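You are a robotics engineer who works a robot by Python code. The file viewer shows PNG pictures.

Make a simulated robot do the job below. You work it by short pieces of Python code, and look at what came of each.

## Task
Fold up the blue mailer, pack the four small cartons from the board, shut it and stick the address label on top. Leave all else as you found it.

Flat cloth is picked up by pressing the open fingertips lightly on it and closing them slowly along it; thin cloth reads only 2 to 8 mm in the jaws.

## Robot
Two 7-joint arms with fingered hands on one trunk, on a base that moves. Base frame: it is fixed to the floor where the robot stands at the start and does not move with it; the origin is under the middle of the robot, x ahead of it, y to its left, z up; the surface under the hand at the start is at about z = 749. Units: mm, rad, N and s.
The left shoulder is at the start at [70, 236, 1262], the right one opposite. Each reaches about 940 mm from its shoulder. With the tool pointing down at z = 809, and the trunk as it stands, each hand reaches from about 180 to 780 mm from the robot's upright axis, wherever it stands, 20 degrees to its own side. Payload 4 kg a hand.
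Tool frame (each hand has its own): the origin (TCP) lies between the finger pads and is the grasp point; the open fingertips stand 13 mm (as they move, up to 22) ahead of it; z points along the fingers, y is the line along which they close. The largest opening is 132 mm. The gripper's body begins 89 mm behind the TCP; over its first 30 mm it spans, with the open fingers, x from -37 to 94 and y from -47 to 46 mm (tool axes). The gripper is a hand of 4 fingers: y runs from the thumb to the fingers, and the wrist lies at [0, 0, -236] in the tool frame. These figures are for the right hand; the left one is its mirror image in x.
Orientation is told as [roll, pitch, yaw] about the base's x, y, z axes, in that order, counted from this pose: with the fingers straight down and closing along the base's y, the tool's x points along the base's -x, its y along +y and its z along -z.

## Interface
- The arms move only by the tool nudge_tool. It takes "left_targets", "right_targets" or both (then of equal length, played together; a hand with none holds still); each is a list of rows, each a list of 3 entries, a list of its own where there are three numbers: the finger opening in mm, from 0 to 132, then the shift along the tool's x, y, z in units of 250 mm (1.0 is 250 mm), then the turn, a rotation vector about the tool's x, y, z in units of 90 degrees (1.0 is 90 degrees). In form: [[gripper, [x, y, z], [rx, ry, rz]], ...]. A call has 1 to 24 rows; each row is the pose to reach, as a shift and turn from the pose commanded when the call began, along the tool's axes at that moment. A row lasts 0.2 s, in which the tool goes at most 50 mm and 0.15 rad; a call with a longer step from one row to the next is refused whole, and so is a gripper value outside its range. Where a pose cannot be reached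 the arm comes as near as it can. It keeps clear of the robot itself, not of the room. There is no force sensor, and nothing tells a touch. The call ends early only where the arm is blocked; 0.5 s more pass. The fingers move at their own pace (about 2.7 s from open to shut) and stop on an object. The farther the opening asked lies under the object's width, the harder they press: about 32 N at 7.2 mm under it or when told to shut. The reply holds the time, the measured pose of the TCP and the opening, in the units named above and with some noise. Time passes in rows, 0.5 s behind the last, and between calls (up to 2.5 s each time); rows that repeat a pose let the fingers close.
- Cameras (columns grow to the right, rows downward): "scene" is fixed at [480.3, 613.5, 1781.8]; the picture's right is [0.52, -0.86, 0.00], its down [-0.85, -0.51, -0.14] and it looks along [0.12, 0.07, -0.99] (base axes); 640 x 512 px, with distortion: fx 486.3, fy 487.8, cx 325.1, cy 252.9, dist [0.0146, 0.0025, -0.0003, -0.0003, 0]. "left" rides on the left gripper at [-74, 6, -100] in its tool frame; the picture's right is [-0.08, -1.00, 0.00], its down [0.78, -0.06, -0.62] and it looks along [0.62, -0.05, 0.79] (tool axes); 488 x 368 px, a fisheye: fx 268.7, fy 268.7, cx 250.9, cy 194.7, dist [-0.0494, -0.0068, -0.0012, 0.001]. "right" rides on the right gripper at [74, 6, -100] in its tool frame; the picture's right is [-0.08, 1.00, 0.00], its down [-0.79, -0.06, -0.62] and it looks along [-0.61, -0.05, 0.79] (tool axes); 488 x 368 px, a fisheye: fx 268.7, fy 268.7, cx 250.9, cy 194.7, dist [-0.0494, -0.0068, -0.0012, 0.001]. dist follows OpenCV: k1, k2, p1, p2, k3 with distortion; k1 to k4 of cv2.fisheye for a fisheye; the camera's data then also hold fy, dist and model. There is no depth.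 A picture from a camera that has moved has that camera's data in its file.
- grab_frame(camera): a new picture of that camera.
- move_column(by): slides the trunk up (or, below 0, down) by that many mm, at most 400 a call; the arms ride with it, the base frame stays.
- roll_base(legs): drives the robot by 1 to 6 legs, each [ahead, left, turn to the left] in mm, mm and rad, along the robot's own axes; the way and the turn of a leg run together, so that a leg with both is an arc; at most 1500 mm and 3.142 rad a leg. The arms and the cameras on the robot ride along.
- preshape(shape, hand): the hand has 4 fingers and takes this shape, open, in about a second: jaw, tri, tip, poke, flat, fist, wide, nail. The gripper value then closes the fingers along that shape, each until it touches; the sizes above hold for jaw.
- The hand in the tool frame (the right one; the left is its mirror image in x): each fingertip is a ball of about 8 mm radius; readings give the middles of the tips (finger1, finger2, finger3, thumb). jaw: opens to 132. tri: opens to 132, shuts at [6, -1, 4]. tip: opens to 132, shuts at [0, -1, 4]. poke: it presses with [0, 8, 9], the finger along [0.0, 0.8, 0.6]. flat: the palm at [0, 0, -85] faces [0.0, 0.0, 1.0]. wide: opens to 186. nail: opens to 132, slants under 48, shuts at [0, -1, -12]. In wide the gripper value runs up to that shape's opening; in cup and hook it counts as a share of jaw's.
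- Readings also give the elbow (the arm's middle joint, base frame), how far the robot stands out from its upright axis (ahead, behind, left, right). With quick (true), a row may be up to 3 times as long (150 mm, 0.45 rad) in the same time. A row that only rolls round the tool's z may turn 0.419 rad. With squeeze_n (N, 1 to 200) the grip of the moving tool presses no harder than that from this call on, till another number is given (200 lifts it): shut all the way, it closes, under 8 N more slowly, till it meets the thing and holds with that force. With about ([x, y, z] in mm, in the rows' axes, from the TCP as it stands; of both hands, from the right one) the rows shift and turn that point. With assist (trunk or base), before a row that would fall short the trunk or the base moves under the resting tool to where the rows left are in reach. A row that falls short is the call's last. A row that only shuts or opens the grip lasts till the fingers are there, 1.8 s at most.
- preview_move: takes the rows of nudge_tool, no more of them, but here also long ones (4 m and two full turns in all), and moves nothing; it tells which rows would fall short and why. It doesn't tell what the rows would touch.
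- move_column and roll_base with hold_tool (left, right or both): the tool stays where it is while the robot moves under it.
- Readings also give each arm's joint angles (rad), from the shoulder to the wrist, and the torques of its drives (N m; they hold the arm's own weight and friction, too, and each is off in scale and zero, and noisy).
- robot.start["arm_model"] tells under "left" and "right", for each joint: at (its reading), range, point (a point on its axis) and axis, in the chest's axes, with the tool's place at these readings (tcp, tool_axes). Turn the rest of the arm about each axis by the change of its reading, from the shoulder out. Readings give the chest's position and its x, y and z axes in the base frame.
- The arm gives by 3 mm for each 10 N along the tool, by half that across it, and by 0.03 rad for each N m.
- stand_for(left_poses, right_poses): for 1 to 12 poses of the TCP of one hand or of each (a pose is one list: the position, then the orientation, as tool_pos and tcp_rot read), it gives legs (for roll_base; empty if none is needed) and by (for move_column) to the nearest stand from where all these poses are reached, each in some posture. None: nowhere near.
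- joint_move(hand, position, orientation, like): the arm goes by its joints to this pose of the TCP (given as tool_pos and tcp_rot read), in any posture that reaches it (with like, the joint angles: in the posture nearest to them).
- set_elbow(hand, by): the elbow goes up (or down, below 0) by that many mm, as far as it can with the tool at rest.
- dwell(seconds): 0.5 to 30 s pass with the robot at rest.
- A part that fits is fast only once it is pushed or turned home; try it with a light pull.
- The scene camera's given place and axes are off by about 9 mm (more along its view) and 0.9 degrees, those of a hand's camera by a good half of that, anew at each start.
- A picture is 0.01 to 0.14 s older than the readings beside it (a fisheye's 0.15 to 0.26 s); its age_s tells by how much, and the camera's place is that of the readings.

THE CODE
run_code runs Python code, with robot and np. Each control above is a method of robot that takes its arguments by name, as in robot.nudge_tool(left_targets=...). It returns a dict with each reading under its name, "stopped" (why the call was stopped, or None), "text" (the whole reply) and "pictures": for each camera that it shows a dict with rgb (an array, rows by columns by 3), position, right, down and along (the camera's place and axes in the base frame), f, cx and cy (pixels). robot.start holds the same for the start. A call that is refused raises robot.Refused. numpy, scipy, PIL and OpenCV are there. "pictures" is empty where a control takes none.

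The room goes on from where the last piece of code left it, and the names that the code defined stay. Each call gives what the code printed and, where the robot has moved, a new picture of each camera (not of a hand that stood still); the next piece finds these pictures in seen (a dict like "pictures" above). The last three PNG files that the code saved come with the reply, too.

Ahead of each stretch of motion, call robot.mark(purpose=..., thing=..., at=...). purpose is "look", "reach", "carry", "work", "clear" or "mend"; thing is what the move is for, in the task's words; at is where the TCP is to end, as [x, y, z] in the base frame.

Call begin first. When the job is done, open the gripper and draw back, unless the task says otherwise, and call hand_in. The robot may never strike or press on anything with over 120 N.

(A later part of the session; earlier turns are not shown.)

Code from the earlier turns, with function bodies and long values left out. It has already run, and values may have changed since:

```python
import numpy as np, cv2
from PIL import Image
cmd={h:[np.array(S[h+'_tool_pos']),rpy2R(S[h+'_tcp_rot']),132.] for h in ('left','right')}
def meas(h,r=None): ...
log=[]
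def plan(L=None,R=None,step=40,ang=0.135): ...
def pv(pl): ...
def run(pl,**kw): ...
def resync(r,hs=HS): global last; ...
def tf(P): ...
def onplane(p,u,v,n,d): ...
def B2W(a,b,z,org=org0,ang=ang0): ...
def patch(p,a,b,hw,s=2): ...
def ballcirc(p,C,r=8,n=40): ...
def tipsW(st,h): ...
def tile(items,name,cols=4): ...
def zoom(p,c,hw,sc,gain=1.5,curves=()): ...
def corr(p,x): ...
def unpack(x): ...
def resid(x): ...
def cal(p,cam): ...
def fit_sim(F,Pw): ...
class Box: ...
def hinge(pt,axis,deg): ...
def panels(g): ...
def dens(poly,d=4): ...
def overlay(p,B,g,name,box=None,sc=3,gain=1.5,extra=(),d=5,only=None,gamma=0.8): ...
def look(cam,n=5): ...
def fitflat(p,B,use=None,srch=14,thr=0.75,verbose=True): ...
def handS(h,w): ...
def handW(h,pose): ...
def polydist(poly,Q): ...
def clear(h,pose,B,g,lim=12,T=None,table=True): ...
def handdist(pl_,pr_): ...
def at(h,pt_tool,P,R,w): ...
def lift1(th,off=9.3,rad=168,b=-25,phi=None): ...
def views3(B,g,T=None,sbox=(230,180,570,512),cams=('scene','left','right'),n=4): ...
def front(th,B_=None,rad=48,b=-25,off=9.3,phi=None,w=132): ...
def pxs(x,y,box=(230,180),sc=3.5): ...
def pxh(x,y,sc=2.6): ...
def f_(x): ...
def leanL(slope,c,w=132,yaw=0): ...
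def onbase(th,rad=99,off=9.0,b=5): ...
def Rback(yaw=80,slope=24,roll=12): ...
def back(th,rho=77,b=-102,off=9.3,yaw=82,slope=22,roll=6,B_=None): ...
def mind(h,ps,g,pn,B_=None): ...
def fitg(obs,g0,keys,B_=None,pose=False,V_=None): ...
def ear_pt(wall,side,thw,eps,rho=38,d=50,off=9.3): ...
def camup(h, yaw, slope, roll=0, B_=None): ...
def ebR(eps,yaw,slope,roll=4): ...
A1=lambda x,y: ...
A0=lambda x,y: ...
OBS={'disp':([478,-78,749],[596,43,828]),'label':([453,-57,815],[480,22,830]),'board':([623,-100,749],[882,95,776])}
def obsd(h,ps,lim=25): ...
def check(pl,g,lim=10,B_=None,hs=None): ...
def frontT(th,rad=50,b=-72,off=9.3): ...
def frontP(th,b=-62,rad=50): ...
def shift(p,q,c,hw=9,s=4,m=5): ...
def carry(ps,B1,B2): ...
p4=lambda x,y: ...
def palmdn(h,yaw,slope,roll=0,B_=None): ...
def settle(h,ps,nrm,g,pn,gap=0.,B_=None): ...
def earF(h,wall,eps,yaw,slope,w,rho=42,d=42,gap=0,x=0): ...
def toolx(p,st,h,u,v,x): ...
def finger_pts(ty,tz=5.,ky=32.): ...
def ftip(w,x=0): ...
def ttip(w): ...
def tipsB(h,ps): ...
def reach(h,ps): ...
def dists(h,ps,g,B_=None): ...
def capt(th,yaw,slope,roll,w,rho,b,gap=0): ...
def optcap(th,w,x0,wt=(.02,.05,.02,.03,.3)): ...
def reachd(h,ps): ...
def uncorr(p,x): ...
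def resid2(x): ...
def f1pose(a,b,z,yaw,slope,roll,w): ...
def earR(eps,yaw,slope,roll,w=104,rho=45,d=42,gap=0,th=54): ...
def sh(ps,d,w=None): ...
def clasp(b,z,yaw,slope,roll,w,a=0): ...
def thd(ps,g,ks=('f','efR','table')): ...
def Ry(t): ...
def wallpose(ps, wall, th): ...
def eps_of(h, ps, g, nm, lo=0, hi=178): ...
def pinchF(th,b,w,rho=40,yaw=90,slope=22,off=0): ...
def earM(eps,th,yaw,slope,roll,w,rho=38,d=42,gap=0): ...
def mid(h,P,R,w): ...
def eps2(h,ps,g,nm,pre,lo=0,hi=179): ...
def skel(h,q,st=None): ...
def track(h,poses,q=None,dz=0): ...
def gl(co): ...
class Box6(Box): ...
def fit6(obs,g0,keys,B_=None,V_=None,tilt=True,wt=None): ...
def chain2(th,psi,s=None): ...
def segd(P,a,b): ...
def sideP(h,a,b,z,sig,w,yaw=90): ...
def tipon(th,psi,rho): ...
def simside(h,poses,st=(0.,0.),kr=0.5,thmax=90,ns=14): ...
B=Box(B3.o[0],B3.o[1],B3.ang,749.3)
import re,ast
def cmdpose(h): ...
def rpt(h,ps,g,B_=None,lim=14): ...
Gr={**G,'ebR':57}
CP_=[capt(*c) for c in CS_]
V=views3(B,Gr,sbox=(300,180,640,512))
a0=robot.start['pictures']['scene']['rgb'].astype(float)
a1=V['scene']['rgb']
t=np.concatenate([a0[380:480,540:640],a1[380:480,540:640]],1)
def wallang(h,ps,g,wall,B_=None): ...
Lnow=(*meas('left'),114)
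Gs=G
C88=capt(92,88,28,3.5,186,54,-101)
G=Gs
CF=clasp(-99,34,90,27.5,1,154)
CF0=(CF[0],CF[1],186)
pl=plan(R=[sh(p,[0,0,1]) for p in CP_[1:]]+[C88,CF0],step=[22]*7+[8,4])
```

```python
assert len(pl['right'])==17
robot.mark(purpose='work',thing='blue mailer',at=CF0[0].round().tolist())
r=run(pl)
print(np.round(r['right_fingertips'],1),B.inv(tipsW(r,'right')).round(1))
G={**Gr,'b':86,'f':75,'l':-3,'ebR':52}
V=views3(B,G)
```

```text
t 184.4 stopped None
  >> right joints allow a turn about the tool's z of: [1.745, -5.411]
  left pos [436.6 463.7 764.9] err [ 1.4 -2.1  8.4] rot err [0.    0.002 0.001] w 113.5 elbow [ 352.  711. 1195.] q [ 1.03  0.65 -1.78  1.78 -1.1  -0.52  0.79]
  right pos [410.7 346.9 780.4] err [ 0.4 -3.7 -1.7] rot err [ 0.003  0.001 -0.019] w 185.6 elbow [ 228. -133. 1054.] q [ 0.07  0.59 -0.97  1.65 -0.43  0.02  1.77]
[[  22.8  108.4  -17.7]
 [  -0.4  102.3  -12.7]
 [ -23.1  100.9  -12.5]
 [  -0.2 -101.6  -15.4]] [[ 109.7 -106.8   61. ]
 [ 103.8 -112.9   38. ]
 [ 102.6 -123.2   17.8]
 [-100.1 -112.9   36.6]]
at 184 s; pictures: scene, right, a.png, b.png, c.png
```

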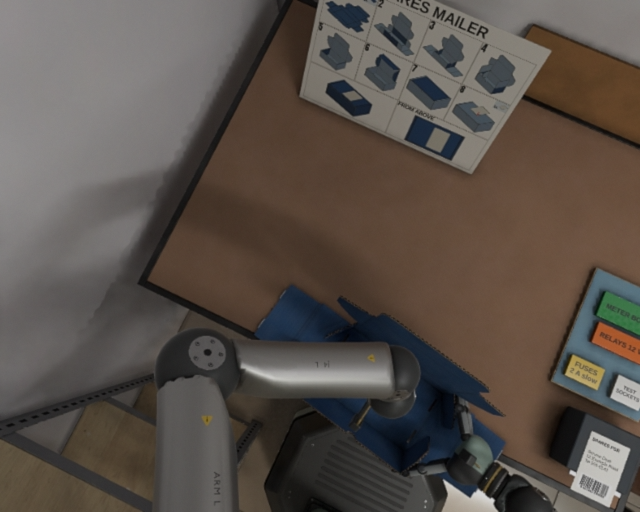

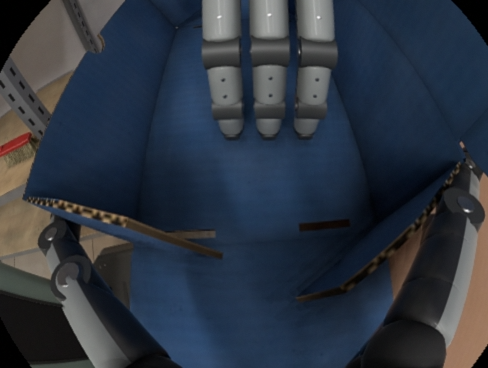

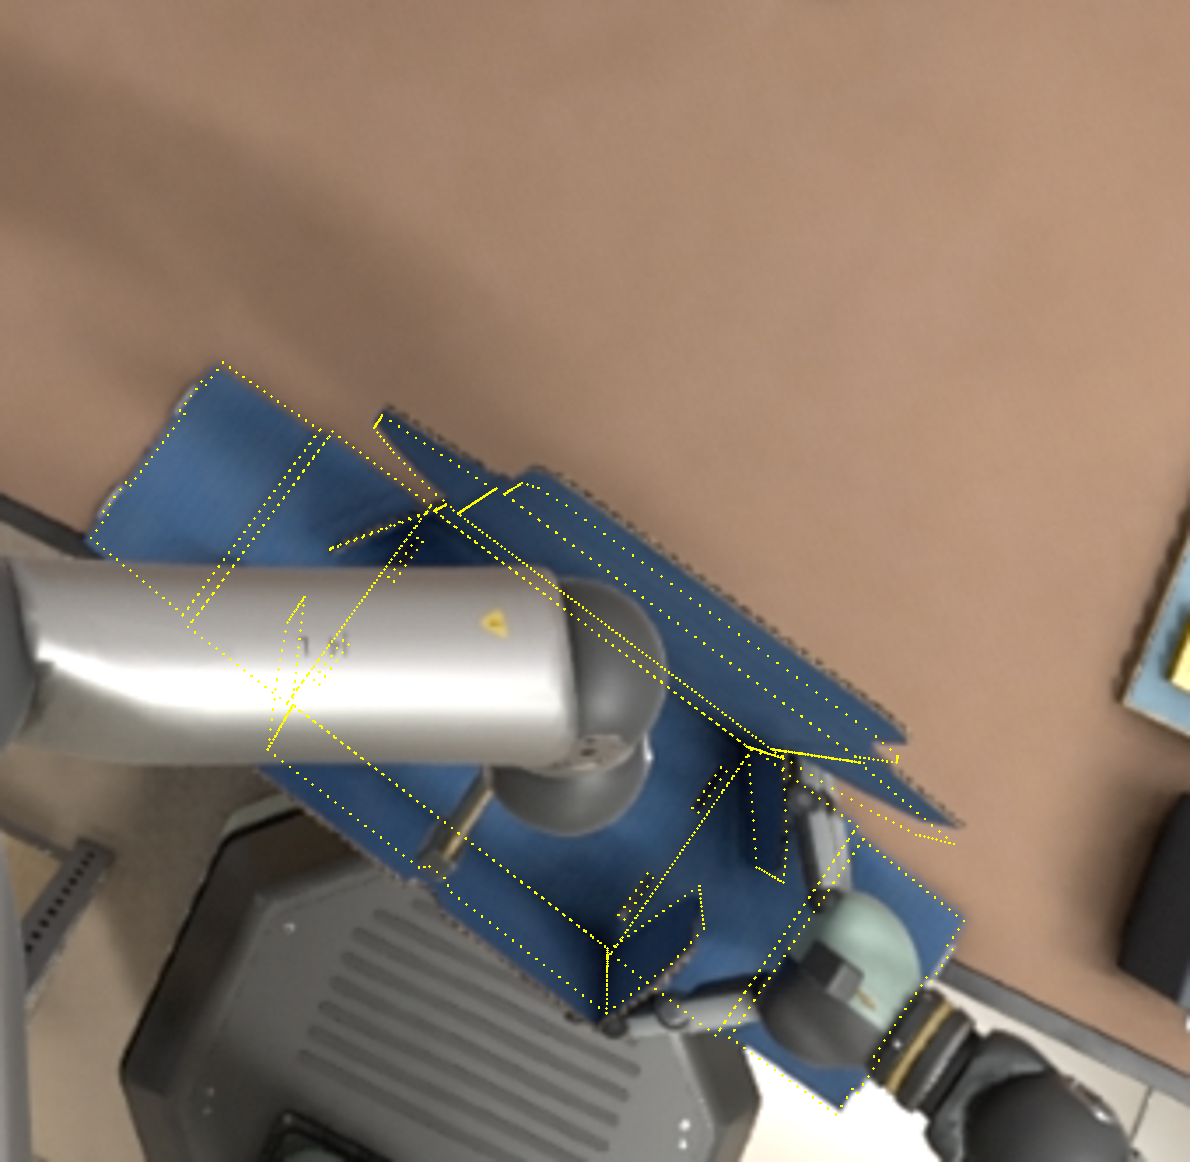

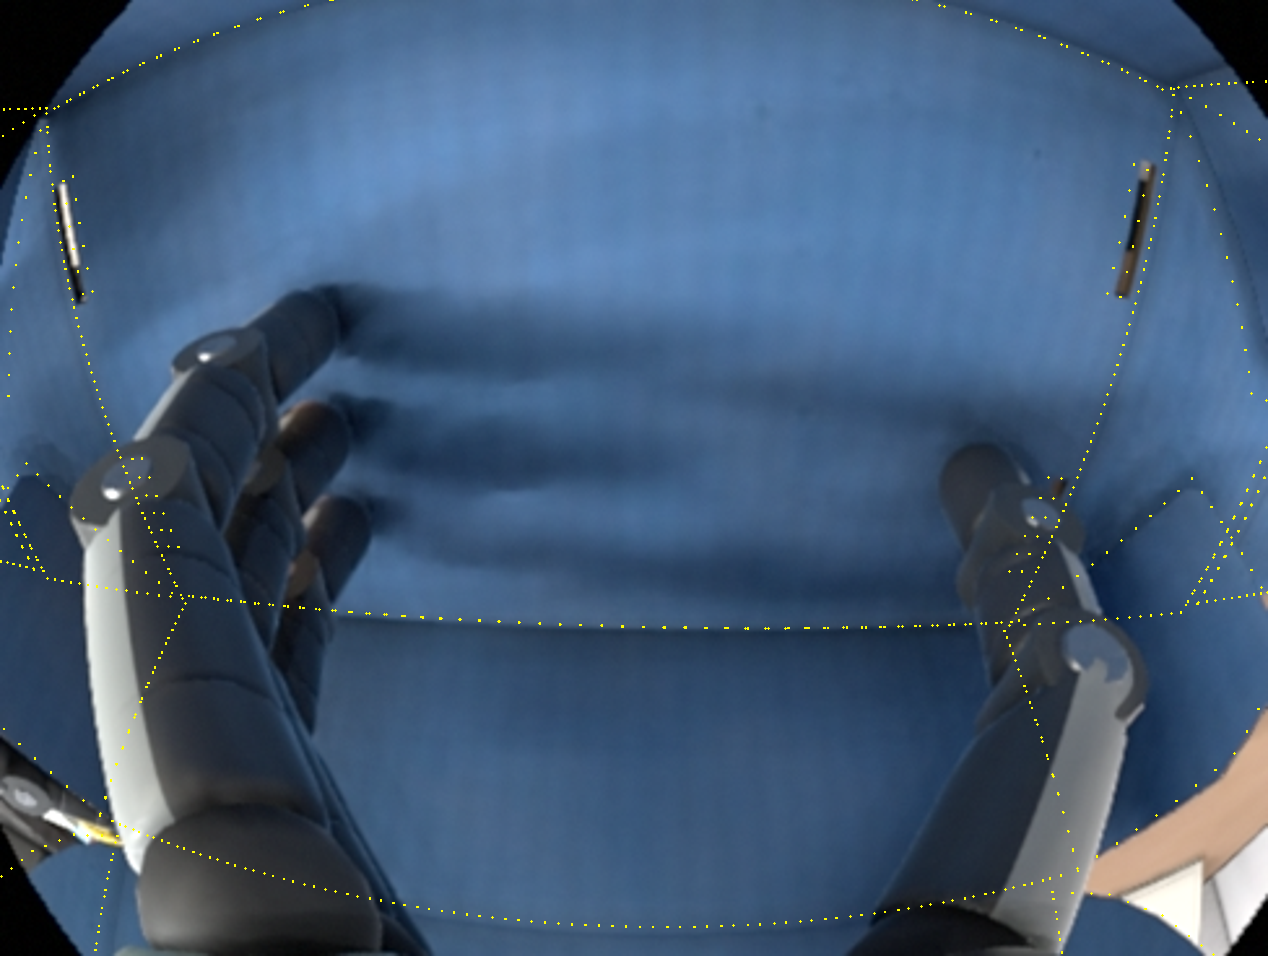

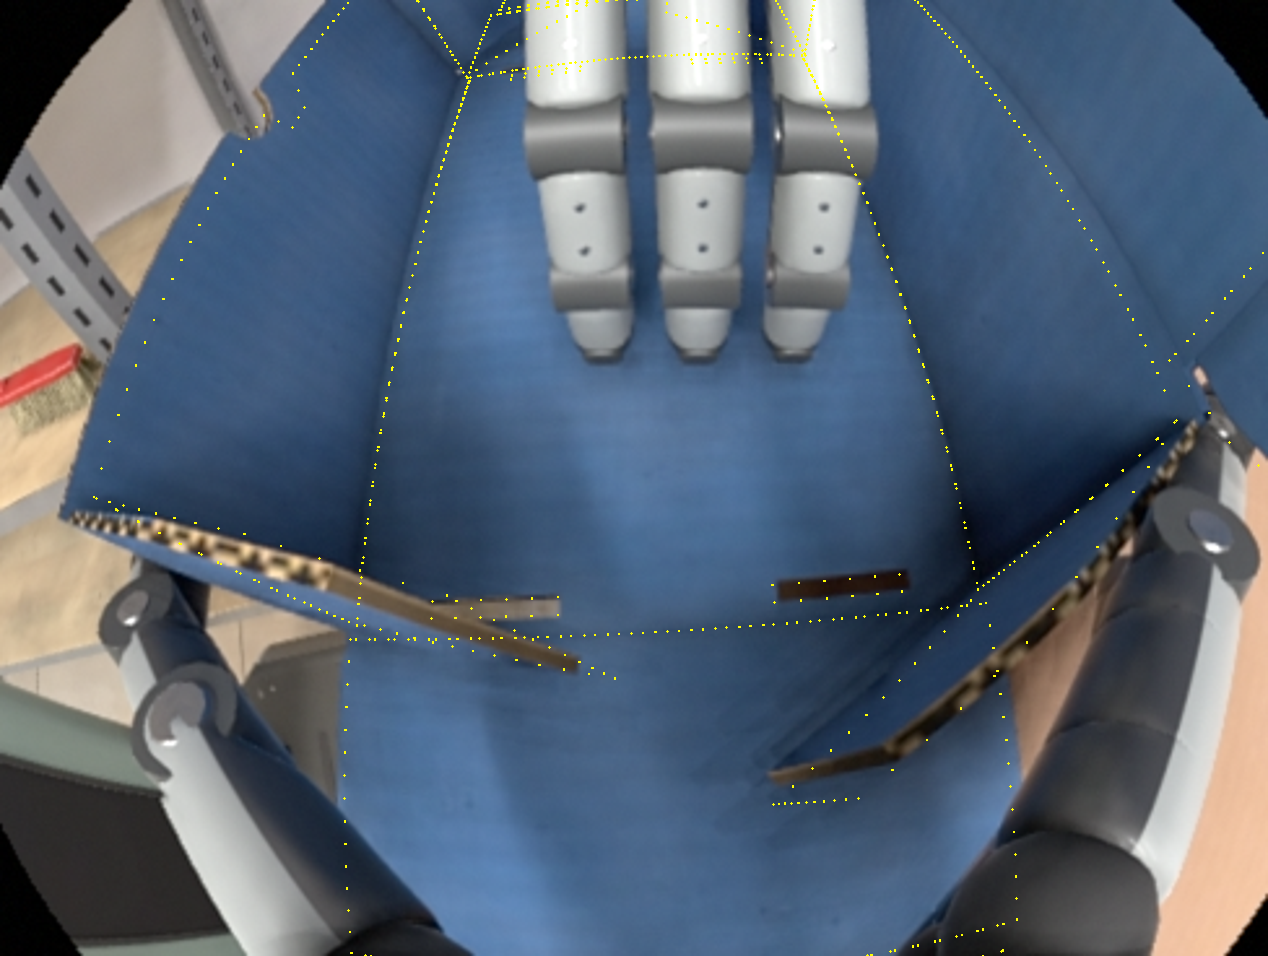

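```python
pl={'right':[(CF[0],CF[1],153)]*2}
r=run(pl)
print(np.round(r['right_fingertips'],1),B.inv(tipsW(r,'right')).round(1))
G={**G,'b':87,'f':86,'ebR':56}
V=views3(B,G)
```

```text
t 185.3 stopped None
  >> right joints allow a turn about the tool's z of: [1.745, -5.411]
  left pos [436.6 464.  764.7] err [ 1.4 -1.8  8.2] rot err [-0.005  0.     0.001] w 113.5 elbow [ 354.  714. 1196.] q [ 1.03  0.66 -1.78  1.78 -1.09 -0.52  0.78]
  right pos [410.9 348.1 782.1] err [ 0.6 -2.5  0. ] rot err [ 0.002 -0.001 -0.013] w 176.4 elbow [ 229. -136. 1052.] q [ 0.08  0.59 -0.97  1.65 -0.44  0.02  1.77]
[[ 2.370e+01  1.013e+02 -1.150e+01]
 [ 6.000e-01  9.170e+01 -7.100e+00]
 [-2.330e+01  9.230e+01 -6.400e+00]
 [ 1.000e-01 -9.660e+01 -1.210e+01]] [[ 102.7  -98.9   60.8]
 [  93.4 -105.6   38.1]
 [  94.3 -115.9   16.5]
 [ -94.9 -109.3   36.9]]
at 185 s; pictures: scene, right, a.png, b.png, c.png
```

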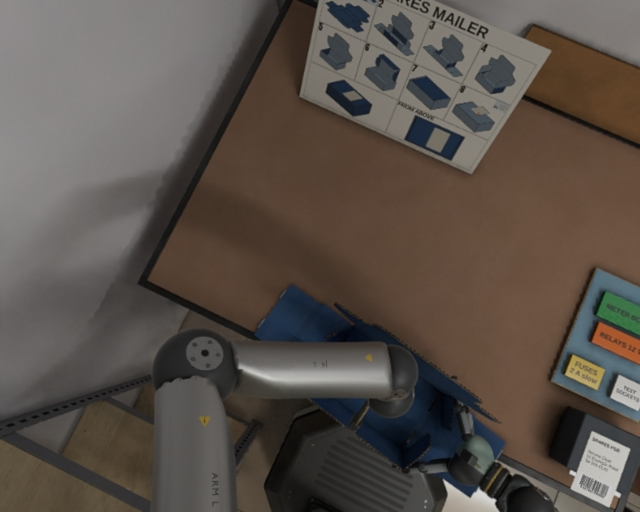

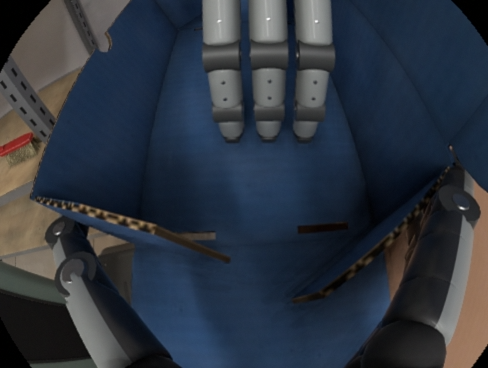

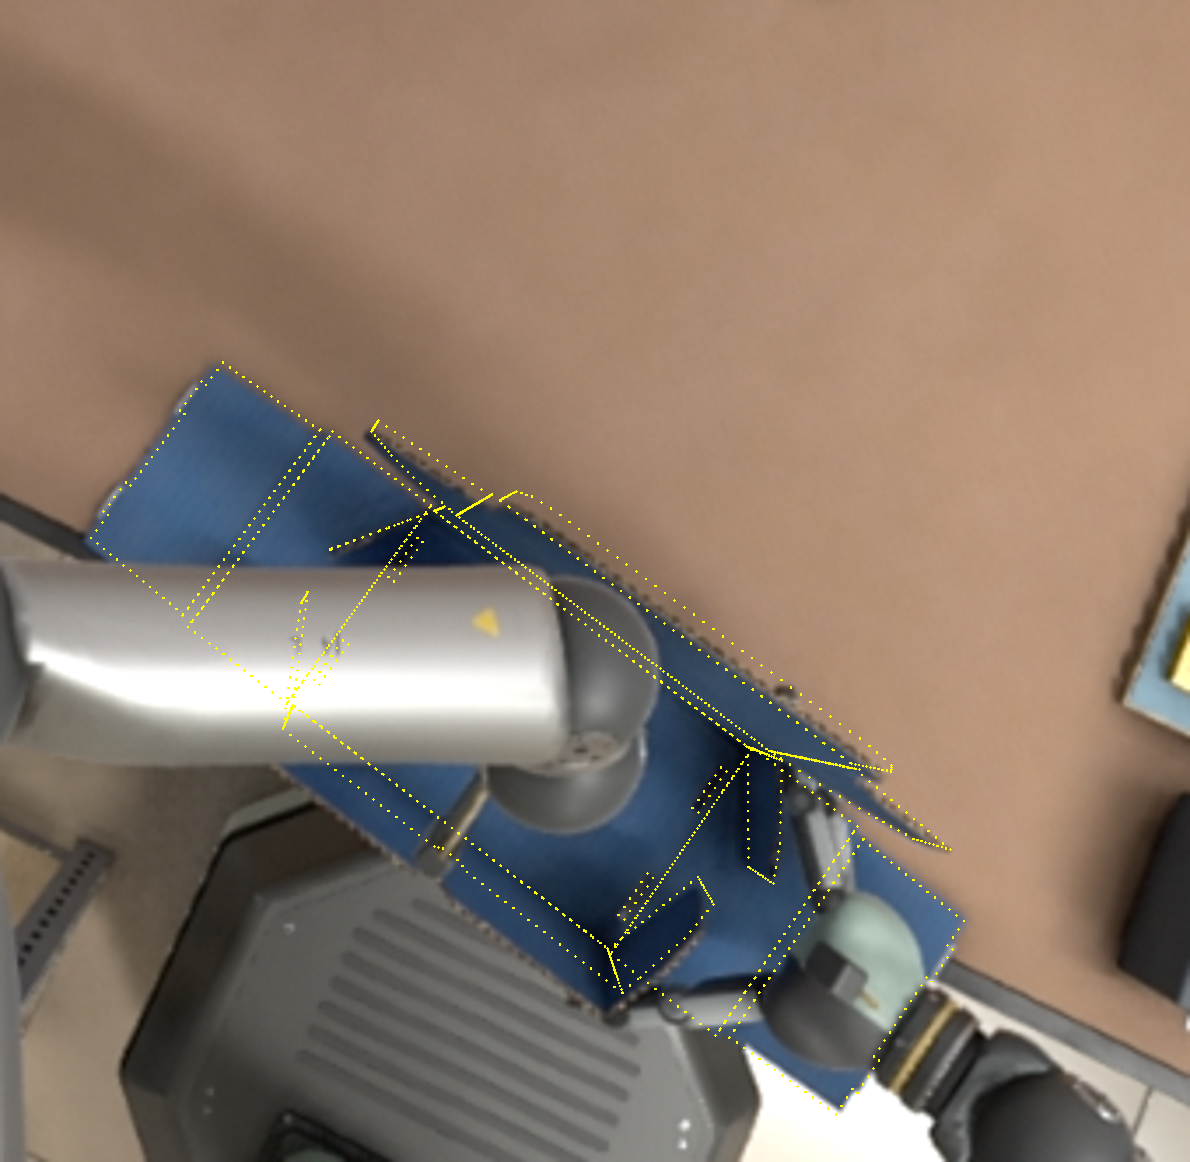

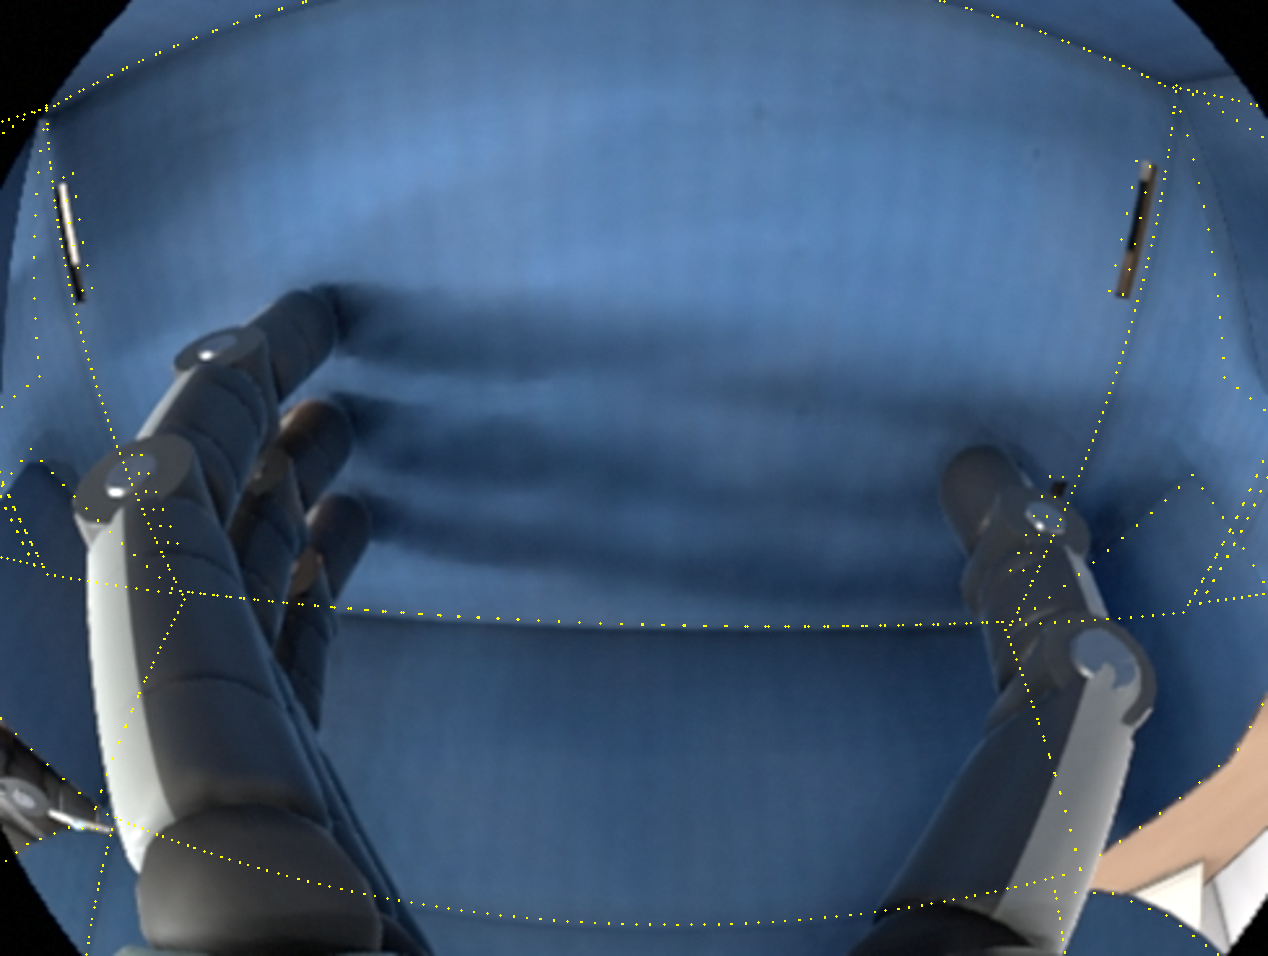

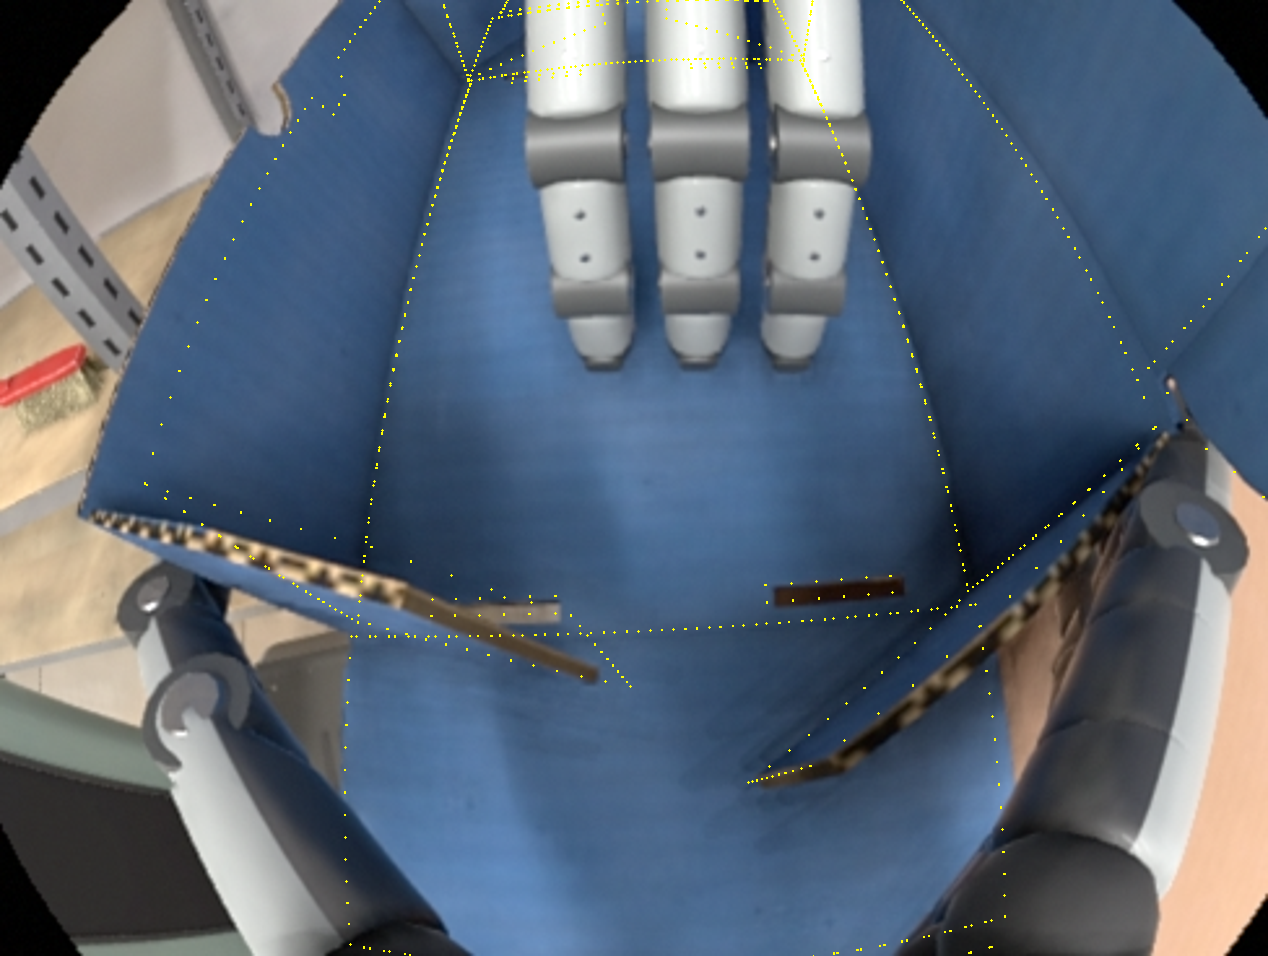

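```python
r=robot.grab_frame(camera='right'); print(r['time_s'],r['right_width'],np.round(r['right_fingertips'],1),r['right_tool_pos'],r['left_tool_pos'])
for x in log[-45:]:
    if x['right_shape']=='wide': print(x['time_s'],x['right_width'],np.round(np.array(x['right_fingertips'])[:,1]))
```

```text
Traceback (most recent call last):
  File "code139", line 1, in <module>
    r=robot.grab_frame(camera='right'); print(r['time_s'],r['right_width'],np.round(r['right_fingertips'],1),r['right_tool_pos'],r['left_tool_pos'])
                                              ~^^^^^^^^^^
KeyError: 'time_s'
at 185 s; pictures: none, as the robot has not moved
```

```python
print(r.keys()); print(r['text'][:600])
for x in log[-45:]:
    if x.get('right_shape')=='wide': print(x['time_s'],x['right_width'],np.round(np.array(x['right_fingertips'])[:,1]))
t_=robot.preview_move(right_targets=[[153.,[0,0,0],[0,0,0]]]); print(t_.keys()); print(t_['text'])
p_,R_=cmd['right'][:2]
m_=re.search(r'\(base frame\): (\[\[.*?\]\])',t_['text']); print(((np.array(ast.literal_eval(m_.group(1)))-p_)@R_).round(1))
```

```text
dict_keys(['stopped', 'text', 'taken', 'pictures'])
taken
88.2 86.6 [ 51.  52.  51. -52.]
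92.7 163.9 [ 89.  88.  88. -91.]
95.9 185.3 [ 112.  103.  102. -103.]
101.5 104.7 [ 60.  61.  61. -62.]
104.5 103.8 [ 60.  60.  61. -62.]
108.2 104.2 [ 60.  60.  61. -62.]
113.0 115.9 [ 66.  67.  67. -68.]
117.3 185.6 [ 103.  102.  102. -103.]
120.7 62.7 [ 35.  34.  35. -45.]
123.8 29.0 [ 21.  22.  22. -19.]
129.8 110.9 [ 68.  66.  66. -67.]
134.4 184.6 [ 100.  102.  103. -102.]
136.8 174.5 [ 97.  93.  94. -95.]
138.2 172.7 [ 96.  92.  92. -94.]
141.0 177.8 [ 96.  95.  94. -96.]
142.1 167.8 [ 96.  86.  80. -98.]
147.6 126.4 [ 67.  67.  66. -90.]
150.9 125.1 [ 69.  66.  66. -91.]
152.9 125.6 [ 74.  68.  67. -91.]
154.4 128.5 [ 75.  68.  68. -91.]
155.5 128.6 [ 76.  68.  68. -91.]
156.6 149.1 [ 83.  77.  75. -93.]
157.7 144.6 [ 80.  70.  69. -92.]
159.5 159.1 [ 85.  76.  71. -96.]
160.8 161.4 [ 85.  75.  73. -97.]
162.8 126.1 [ 68.  65.  63. -93.]
165.2 119.9 [ 65.  63.  63. -95.]
167.5 119.5 [ 64.  64.  63. -95.]
172.6 119.3 [ 68.  68.  67. -69.]
176.2 119.5 [ 68.  68.  68. -69.]
178.2 94.6 [ 54.  56.  71. -52.]
180.5 129.8 [ 73.  74.  74. -75.]
184.4 185.6 [ 108.  102.  101. -102.]
185.3 176.4 [101.  92.  92. -97.]
dict_keys(['stopped', 'text', 'every row is in reach', 'right fingertips at the last pose, as now bent (base frame)', 'pictures'])
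every row is in reach
right fingertips at the last pose, as now bent (base frame): [[511.0, 342.0, 809.0], [502.0, 336.0, 787.0], [501.0, 325.0, 766.0], [314.0, 350.0, 785.0]]
[[ 22.9 101.4 -10.8]
 [  0.4  92.7  -6.8]
 [-23.3  92.4  -6.9]
 [ -0.6 -95.8 -10.7]]
at 185 s; pictures: scene
```

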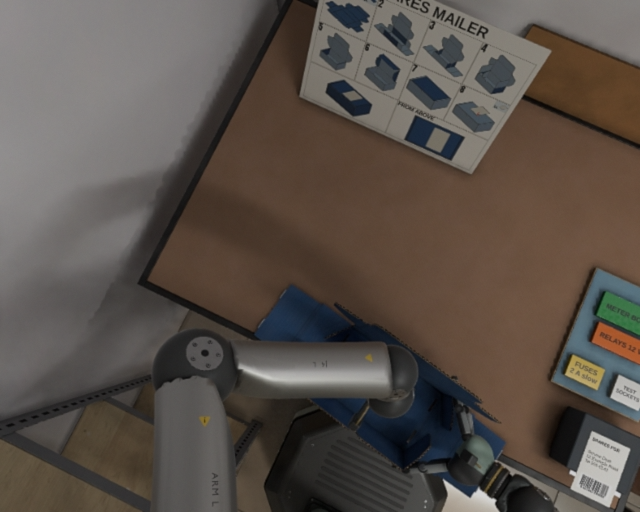

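```python
r=run({'right':[(CF[0],CF[1],153)]*4})
print(np.round(r['right_fingertips'],1),B.inv(tipsW(r,'right')).round(1))
V=views3(B,G,cams=('scene','right'))
```

```text
t 186.8 stopped None
  >> right joints allow a turn about the tool's z of: [1.745, -5.411]
  left pos [436.6 463.6 765.1] err [ 1.4 -2.2  8.6] rot err [0.    0.003 0.001] w 114.3 elbow [ 353.  714. 1192.] q [ 1.03  0.65 -1.78  1.78 -1.1  -0.52  0.79]
  right pos [411.4 347.7 782.3] err [ 1.1 -2.9  0.2] rot err [ 0.004 -0.002 -0.017] w 174.4 elbow [ 229. -136. 1052.] q [ 0.08  0.59 -0.97  1.65 -0.44  0.02  1.77]
[[ 2.240e+01  1.011e+02 -1.060e+01]
 [ 1.000e-01  9.430e+01 -8.200e+00]
 [-2.240e+01  9.250e+01 -7.200e+00]
 [ 0.000e+00 -9.660e+01 -1.080e+01]] [[ 103.   -99.5   59.5]
 [  96.5 -107.5   38.4]
 [  95.  -116.9   18. ]
 [ -94.4 -108.2   36.3]]
at 187 s; pictures: scene, a.png, b.png
```

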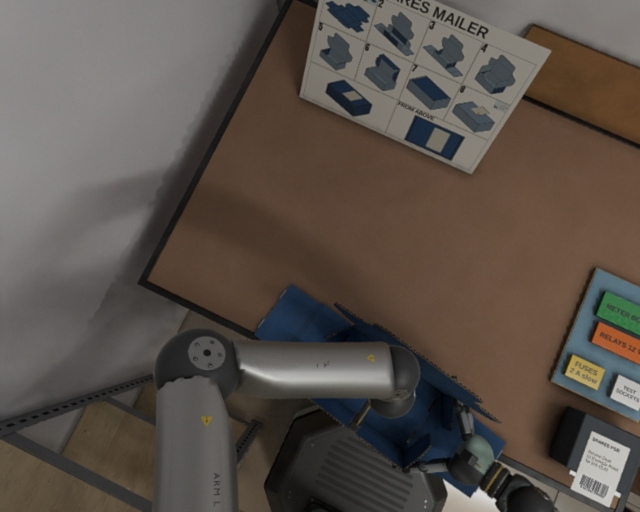

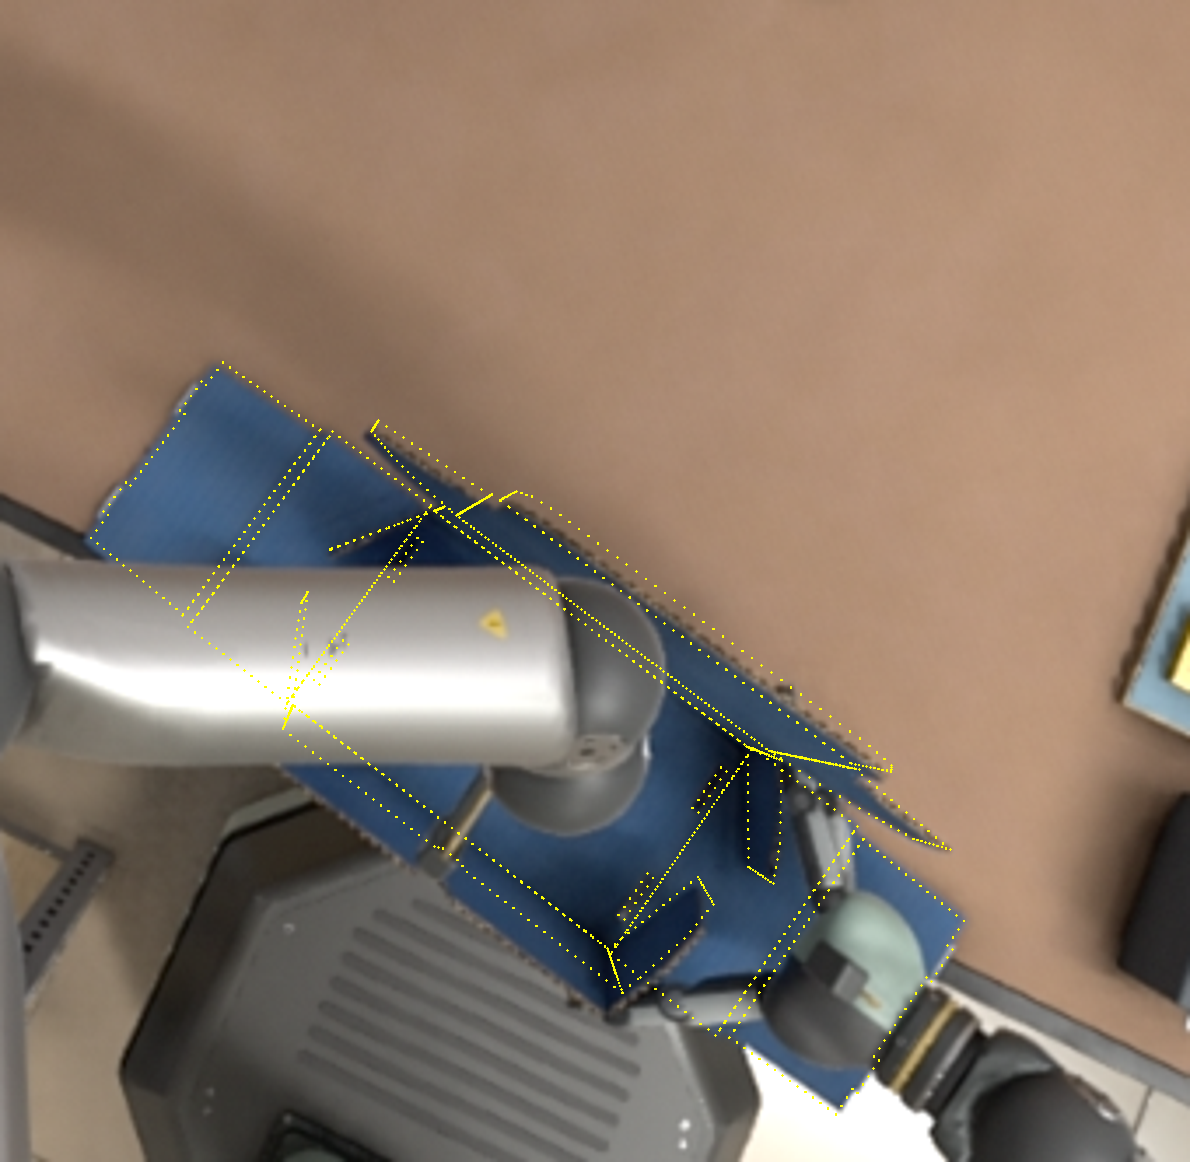

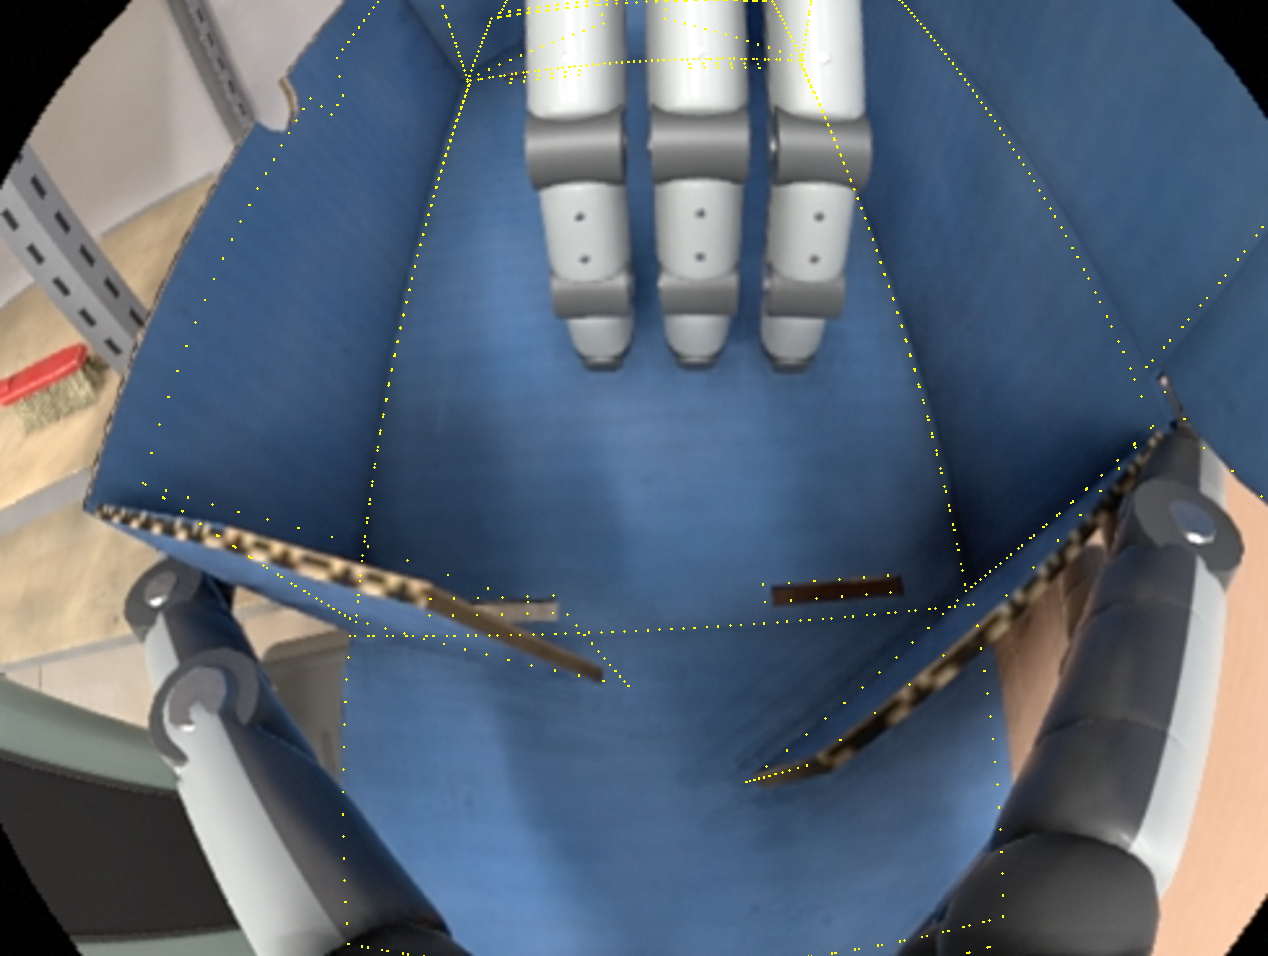

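```python
r=run({'right':[(CF[0],CF[1],161)]*3})
print(np.round(r['right_fingertips'],1),B.inv(tipsW(r,'right')).round(1))
V=views3(B,G,cams=('right',))
```

```text
t 187.9 stopped None
  >> right joints allow a turn about the tool's z of: [1.745, -5.411]
  left pos [436.7 464.1 765.1] err [ 1.5 -1.7  8.6] rot err [-0.001  0.007 -0.   ] w 113.9 elbow [ 353.  714. 1192.] q [ 1.03  0.65 -1.78  1.78 -1.1  -0.52  0.79]
  right pos [411.6 346.  782.4] err [ 1.3 -4.6  0.3] rot err [ 0.004 -0.002 -0.017] w 174.3 elbow [ 229. -136. 1052.] q [ 0.08  0.59 -0.97  1.65 -0.44  0.02  1.77]
[[ 2.240e+01  1.011e+02 -1.060e+01]
 [ 1.000e-01  9.430e+01 -8.200e+00]
 [-2.240e+01  9.250e+01 -7.200e+00]
 [ 0.000e+00 -9.660e+01 -1.080e+01]] [[ 103.4 -101.2   59.6]
 [  96.9 -109.2   38.5]
 [  95.3 -118.6   18.1]
 [ -94.  -109.9   36.4]]
at 188 s; pictures: scene, a.png
```

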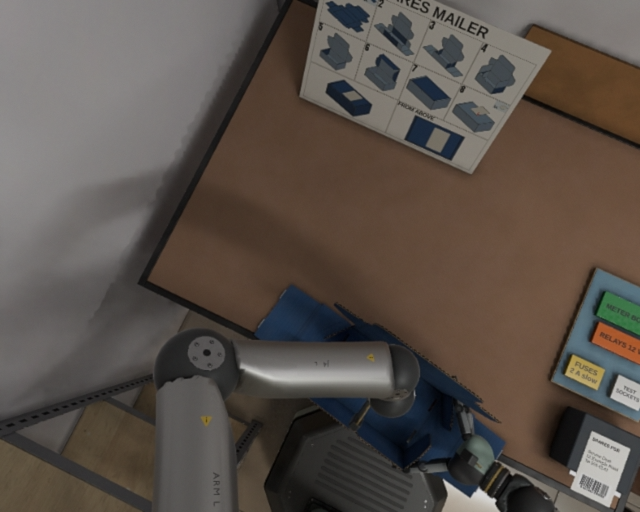

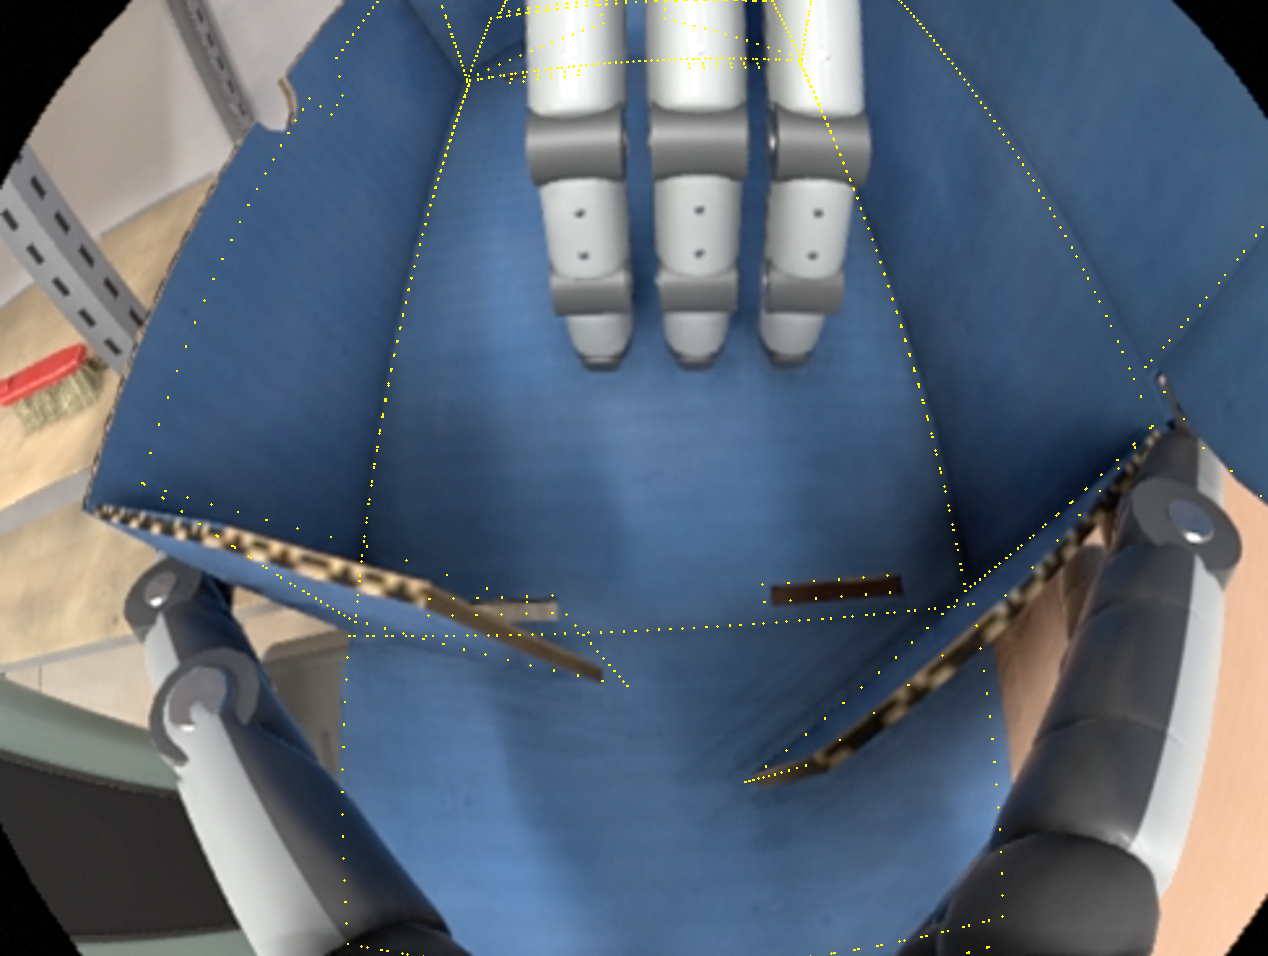

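```python
r=run({'right':[(CF[0],CF[1],178)]*1+[(CF[0],CF[1],156)]*6})
print(np.round(r['right_fingertips'],1),B.inv(tipsW(r,'right')).round(1))
V=views3(B,G,cams=('right',))
```

```text
t 189.8 stopped None
  >> right joints allow a turn about the tool's z of: [1.745, -5.411]
  left pos [436.7 464.2 765.1] err [ 1.5 -1.6  8.6] rot err [-0.002  0.007 -0.   ] w 114.4 elbow [ 353.  714. 1192.] q [ 1.03  0.65 -1.78  1.78 -1.1  -0.51  0.79]
  right pos [410.5 348.4 782.3] err [ 0.2 -2.2  0.2] rot err [0.001 0.005 0.001] w 171.6 elbow [ 233. -133. 1051.] q [ 0.09  0.59 -0.98  1.65 -0.46  0.02  1.78]
[[ 2.290e+01  1.006e+02 -1.230e+01]
 [-1.000e-01  8.670e+01 -3.500e+00]
 [-2.330e+01  8.460e+01 -1.600e+00]
 [ 3.000e-01 -9.450e+01 -1.000e+01]] [[ 101.7  -98.3   60. ]
 [  88.1 -101.2   35.4]
 [  86.3 -110.3   13.9]
 [ -93.1 -108.4   36.9]]
at 190 s; pictures: scene, right, a.png
```

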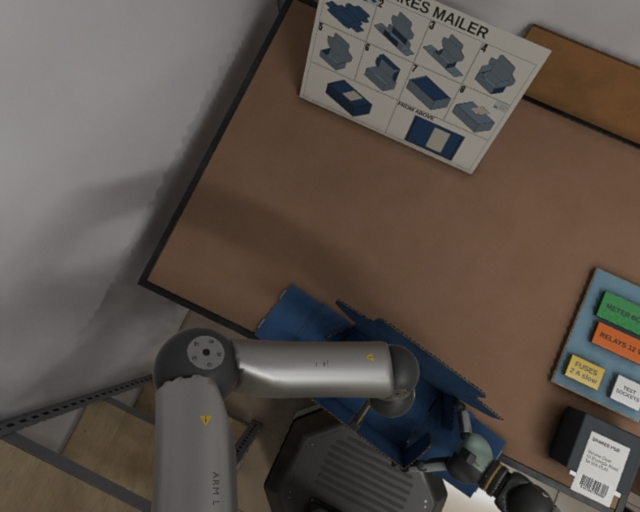

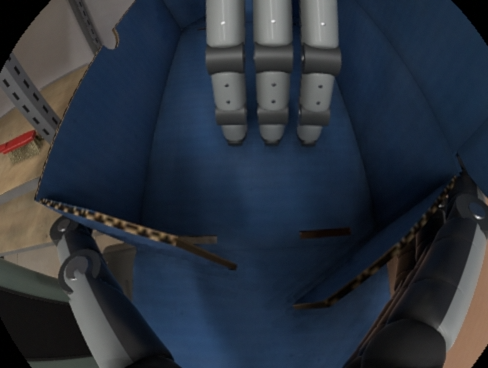

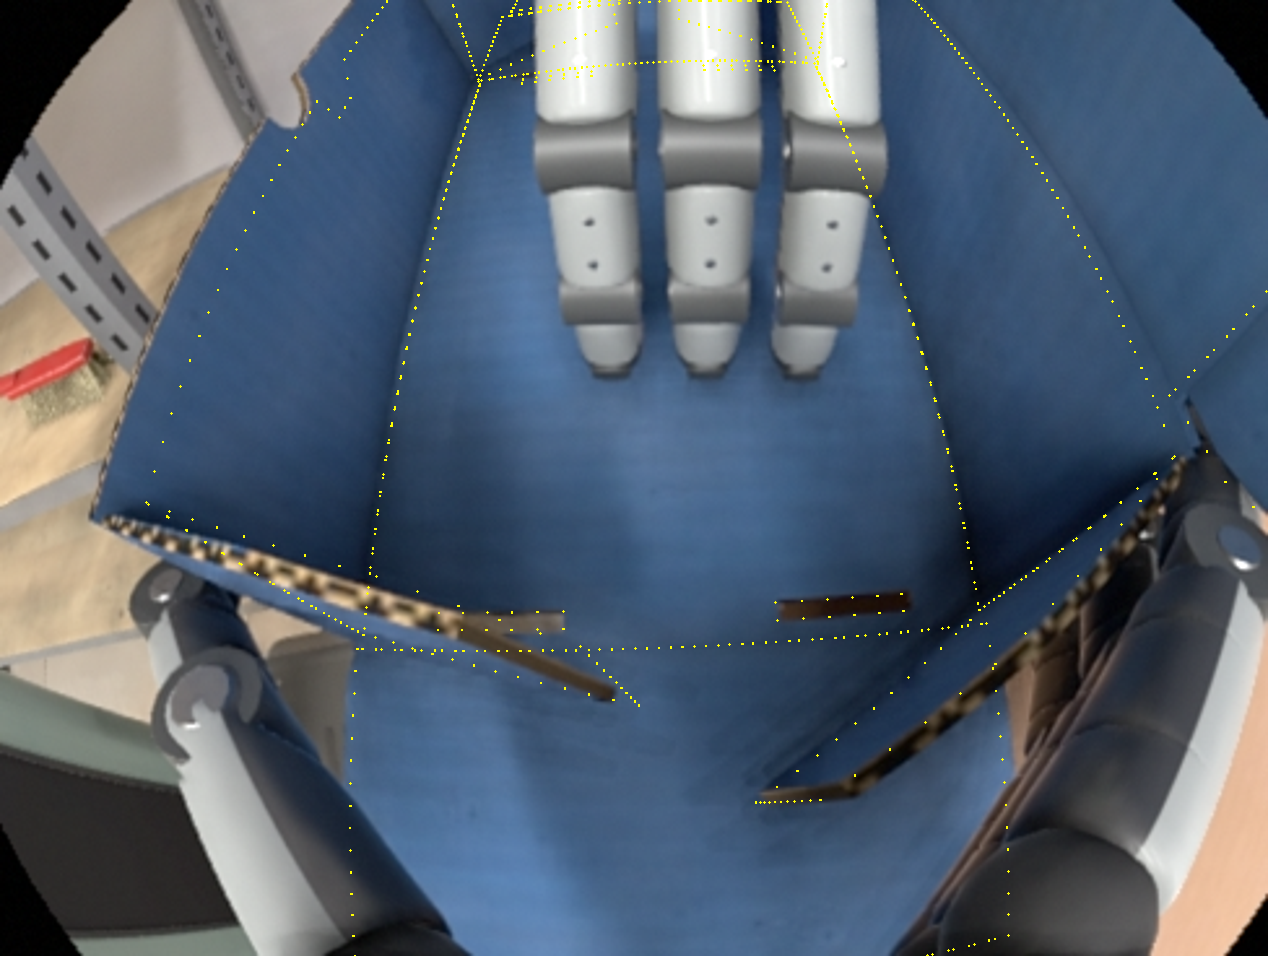

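```python
r=run({'right':[(CF[0],CF[1],148)]*5})
print(np.round(r['right_fingertips'],1),B.inv(tipsW(r,'right')).round(1))
V=views3(B,G,cams=('right',))
```

```text
t 191.3 stopped None
  >> right joints allow a turn about the tool's z of: [1.745, -5.411]
  left pos [436.6 463.8 765.2] err [ 1.4 -2.   8.7] rot err [0.002 0.    0.001] w 113.3 elbow [ 353.  714. 1192.] q [ 1.03  0.65 -1.78  1.78 -1.1  -0.52  0.79]
  right pos [410.5 348.4 782.3] err [ 0.2 -2.2  0.2] rot err [0.001 0.005 0.001] w 170.5 elbow [ 233. -133. 1051.] q [ 0.09  0.59 -0.98  1.65 -0.46  0.02  1.78]
[[ 22.6  98.5 -10.9]
 [  0.1  87.   -3. ]
 [-23.3  84.6  -1.6]
 [  0.3 -94.5 -10. ]] [[  99.6  -97.2   59.1]
 [  88.4 -100.7   35.4]
 [  86.3 -110.3   13.9]
 [ -93.1 -108.4   36.9]]
at 191 s; pictures: scene, a.png
```

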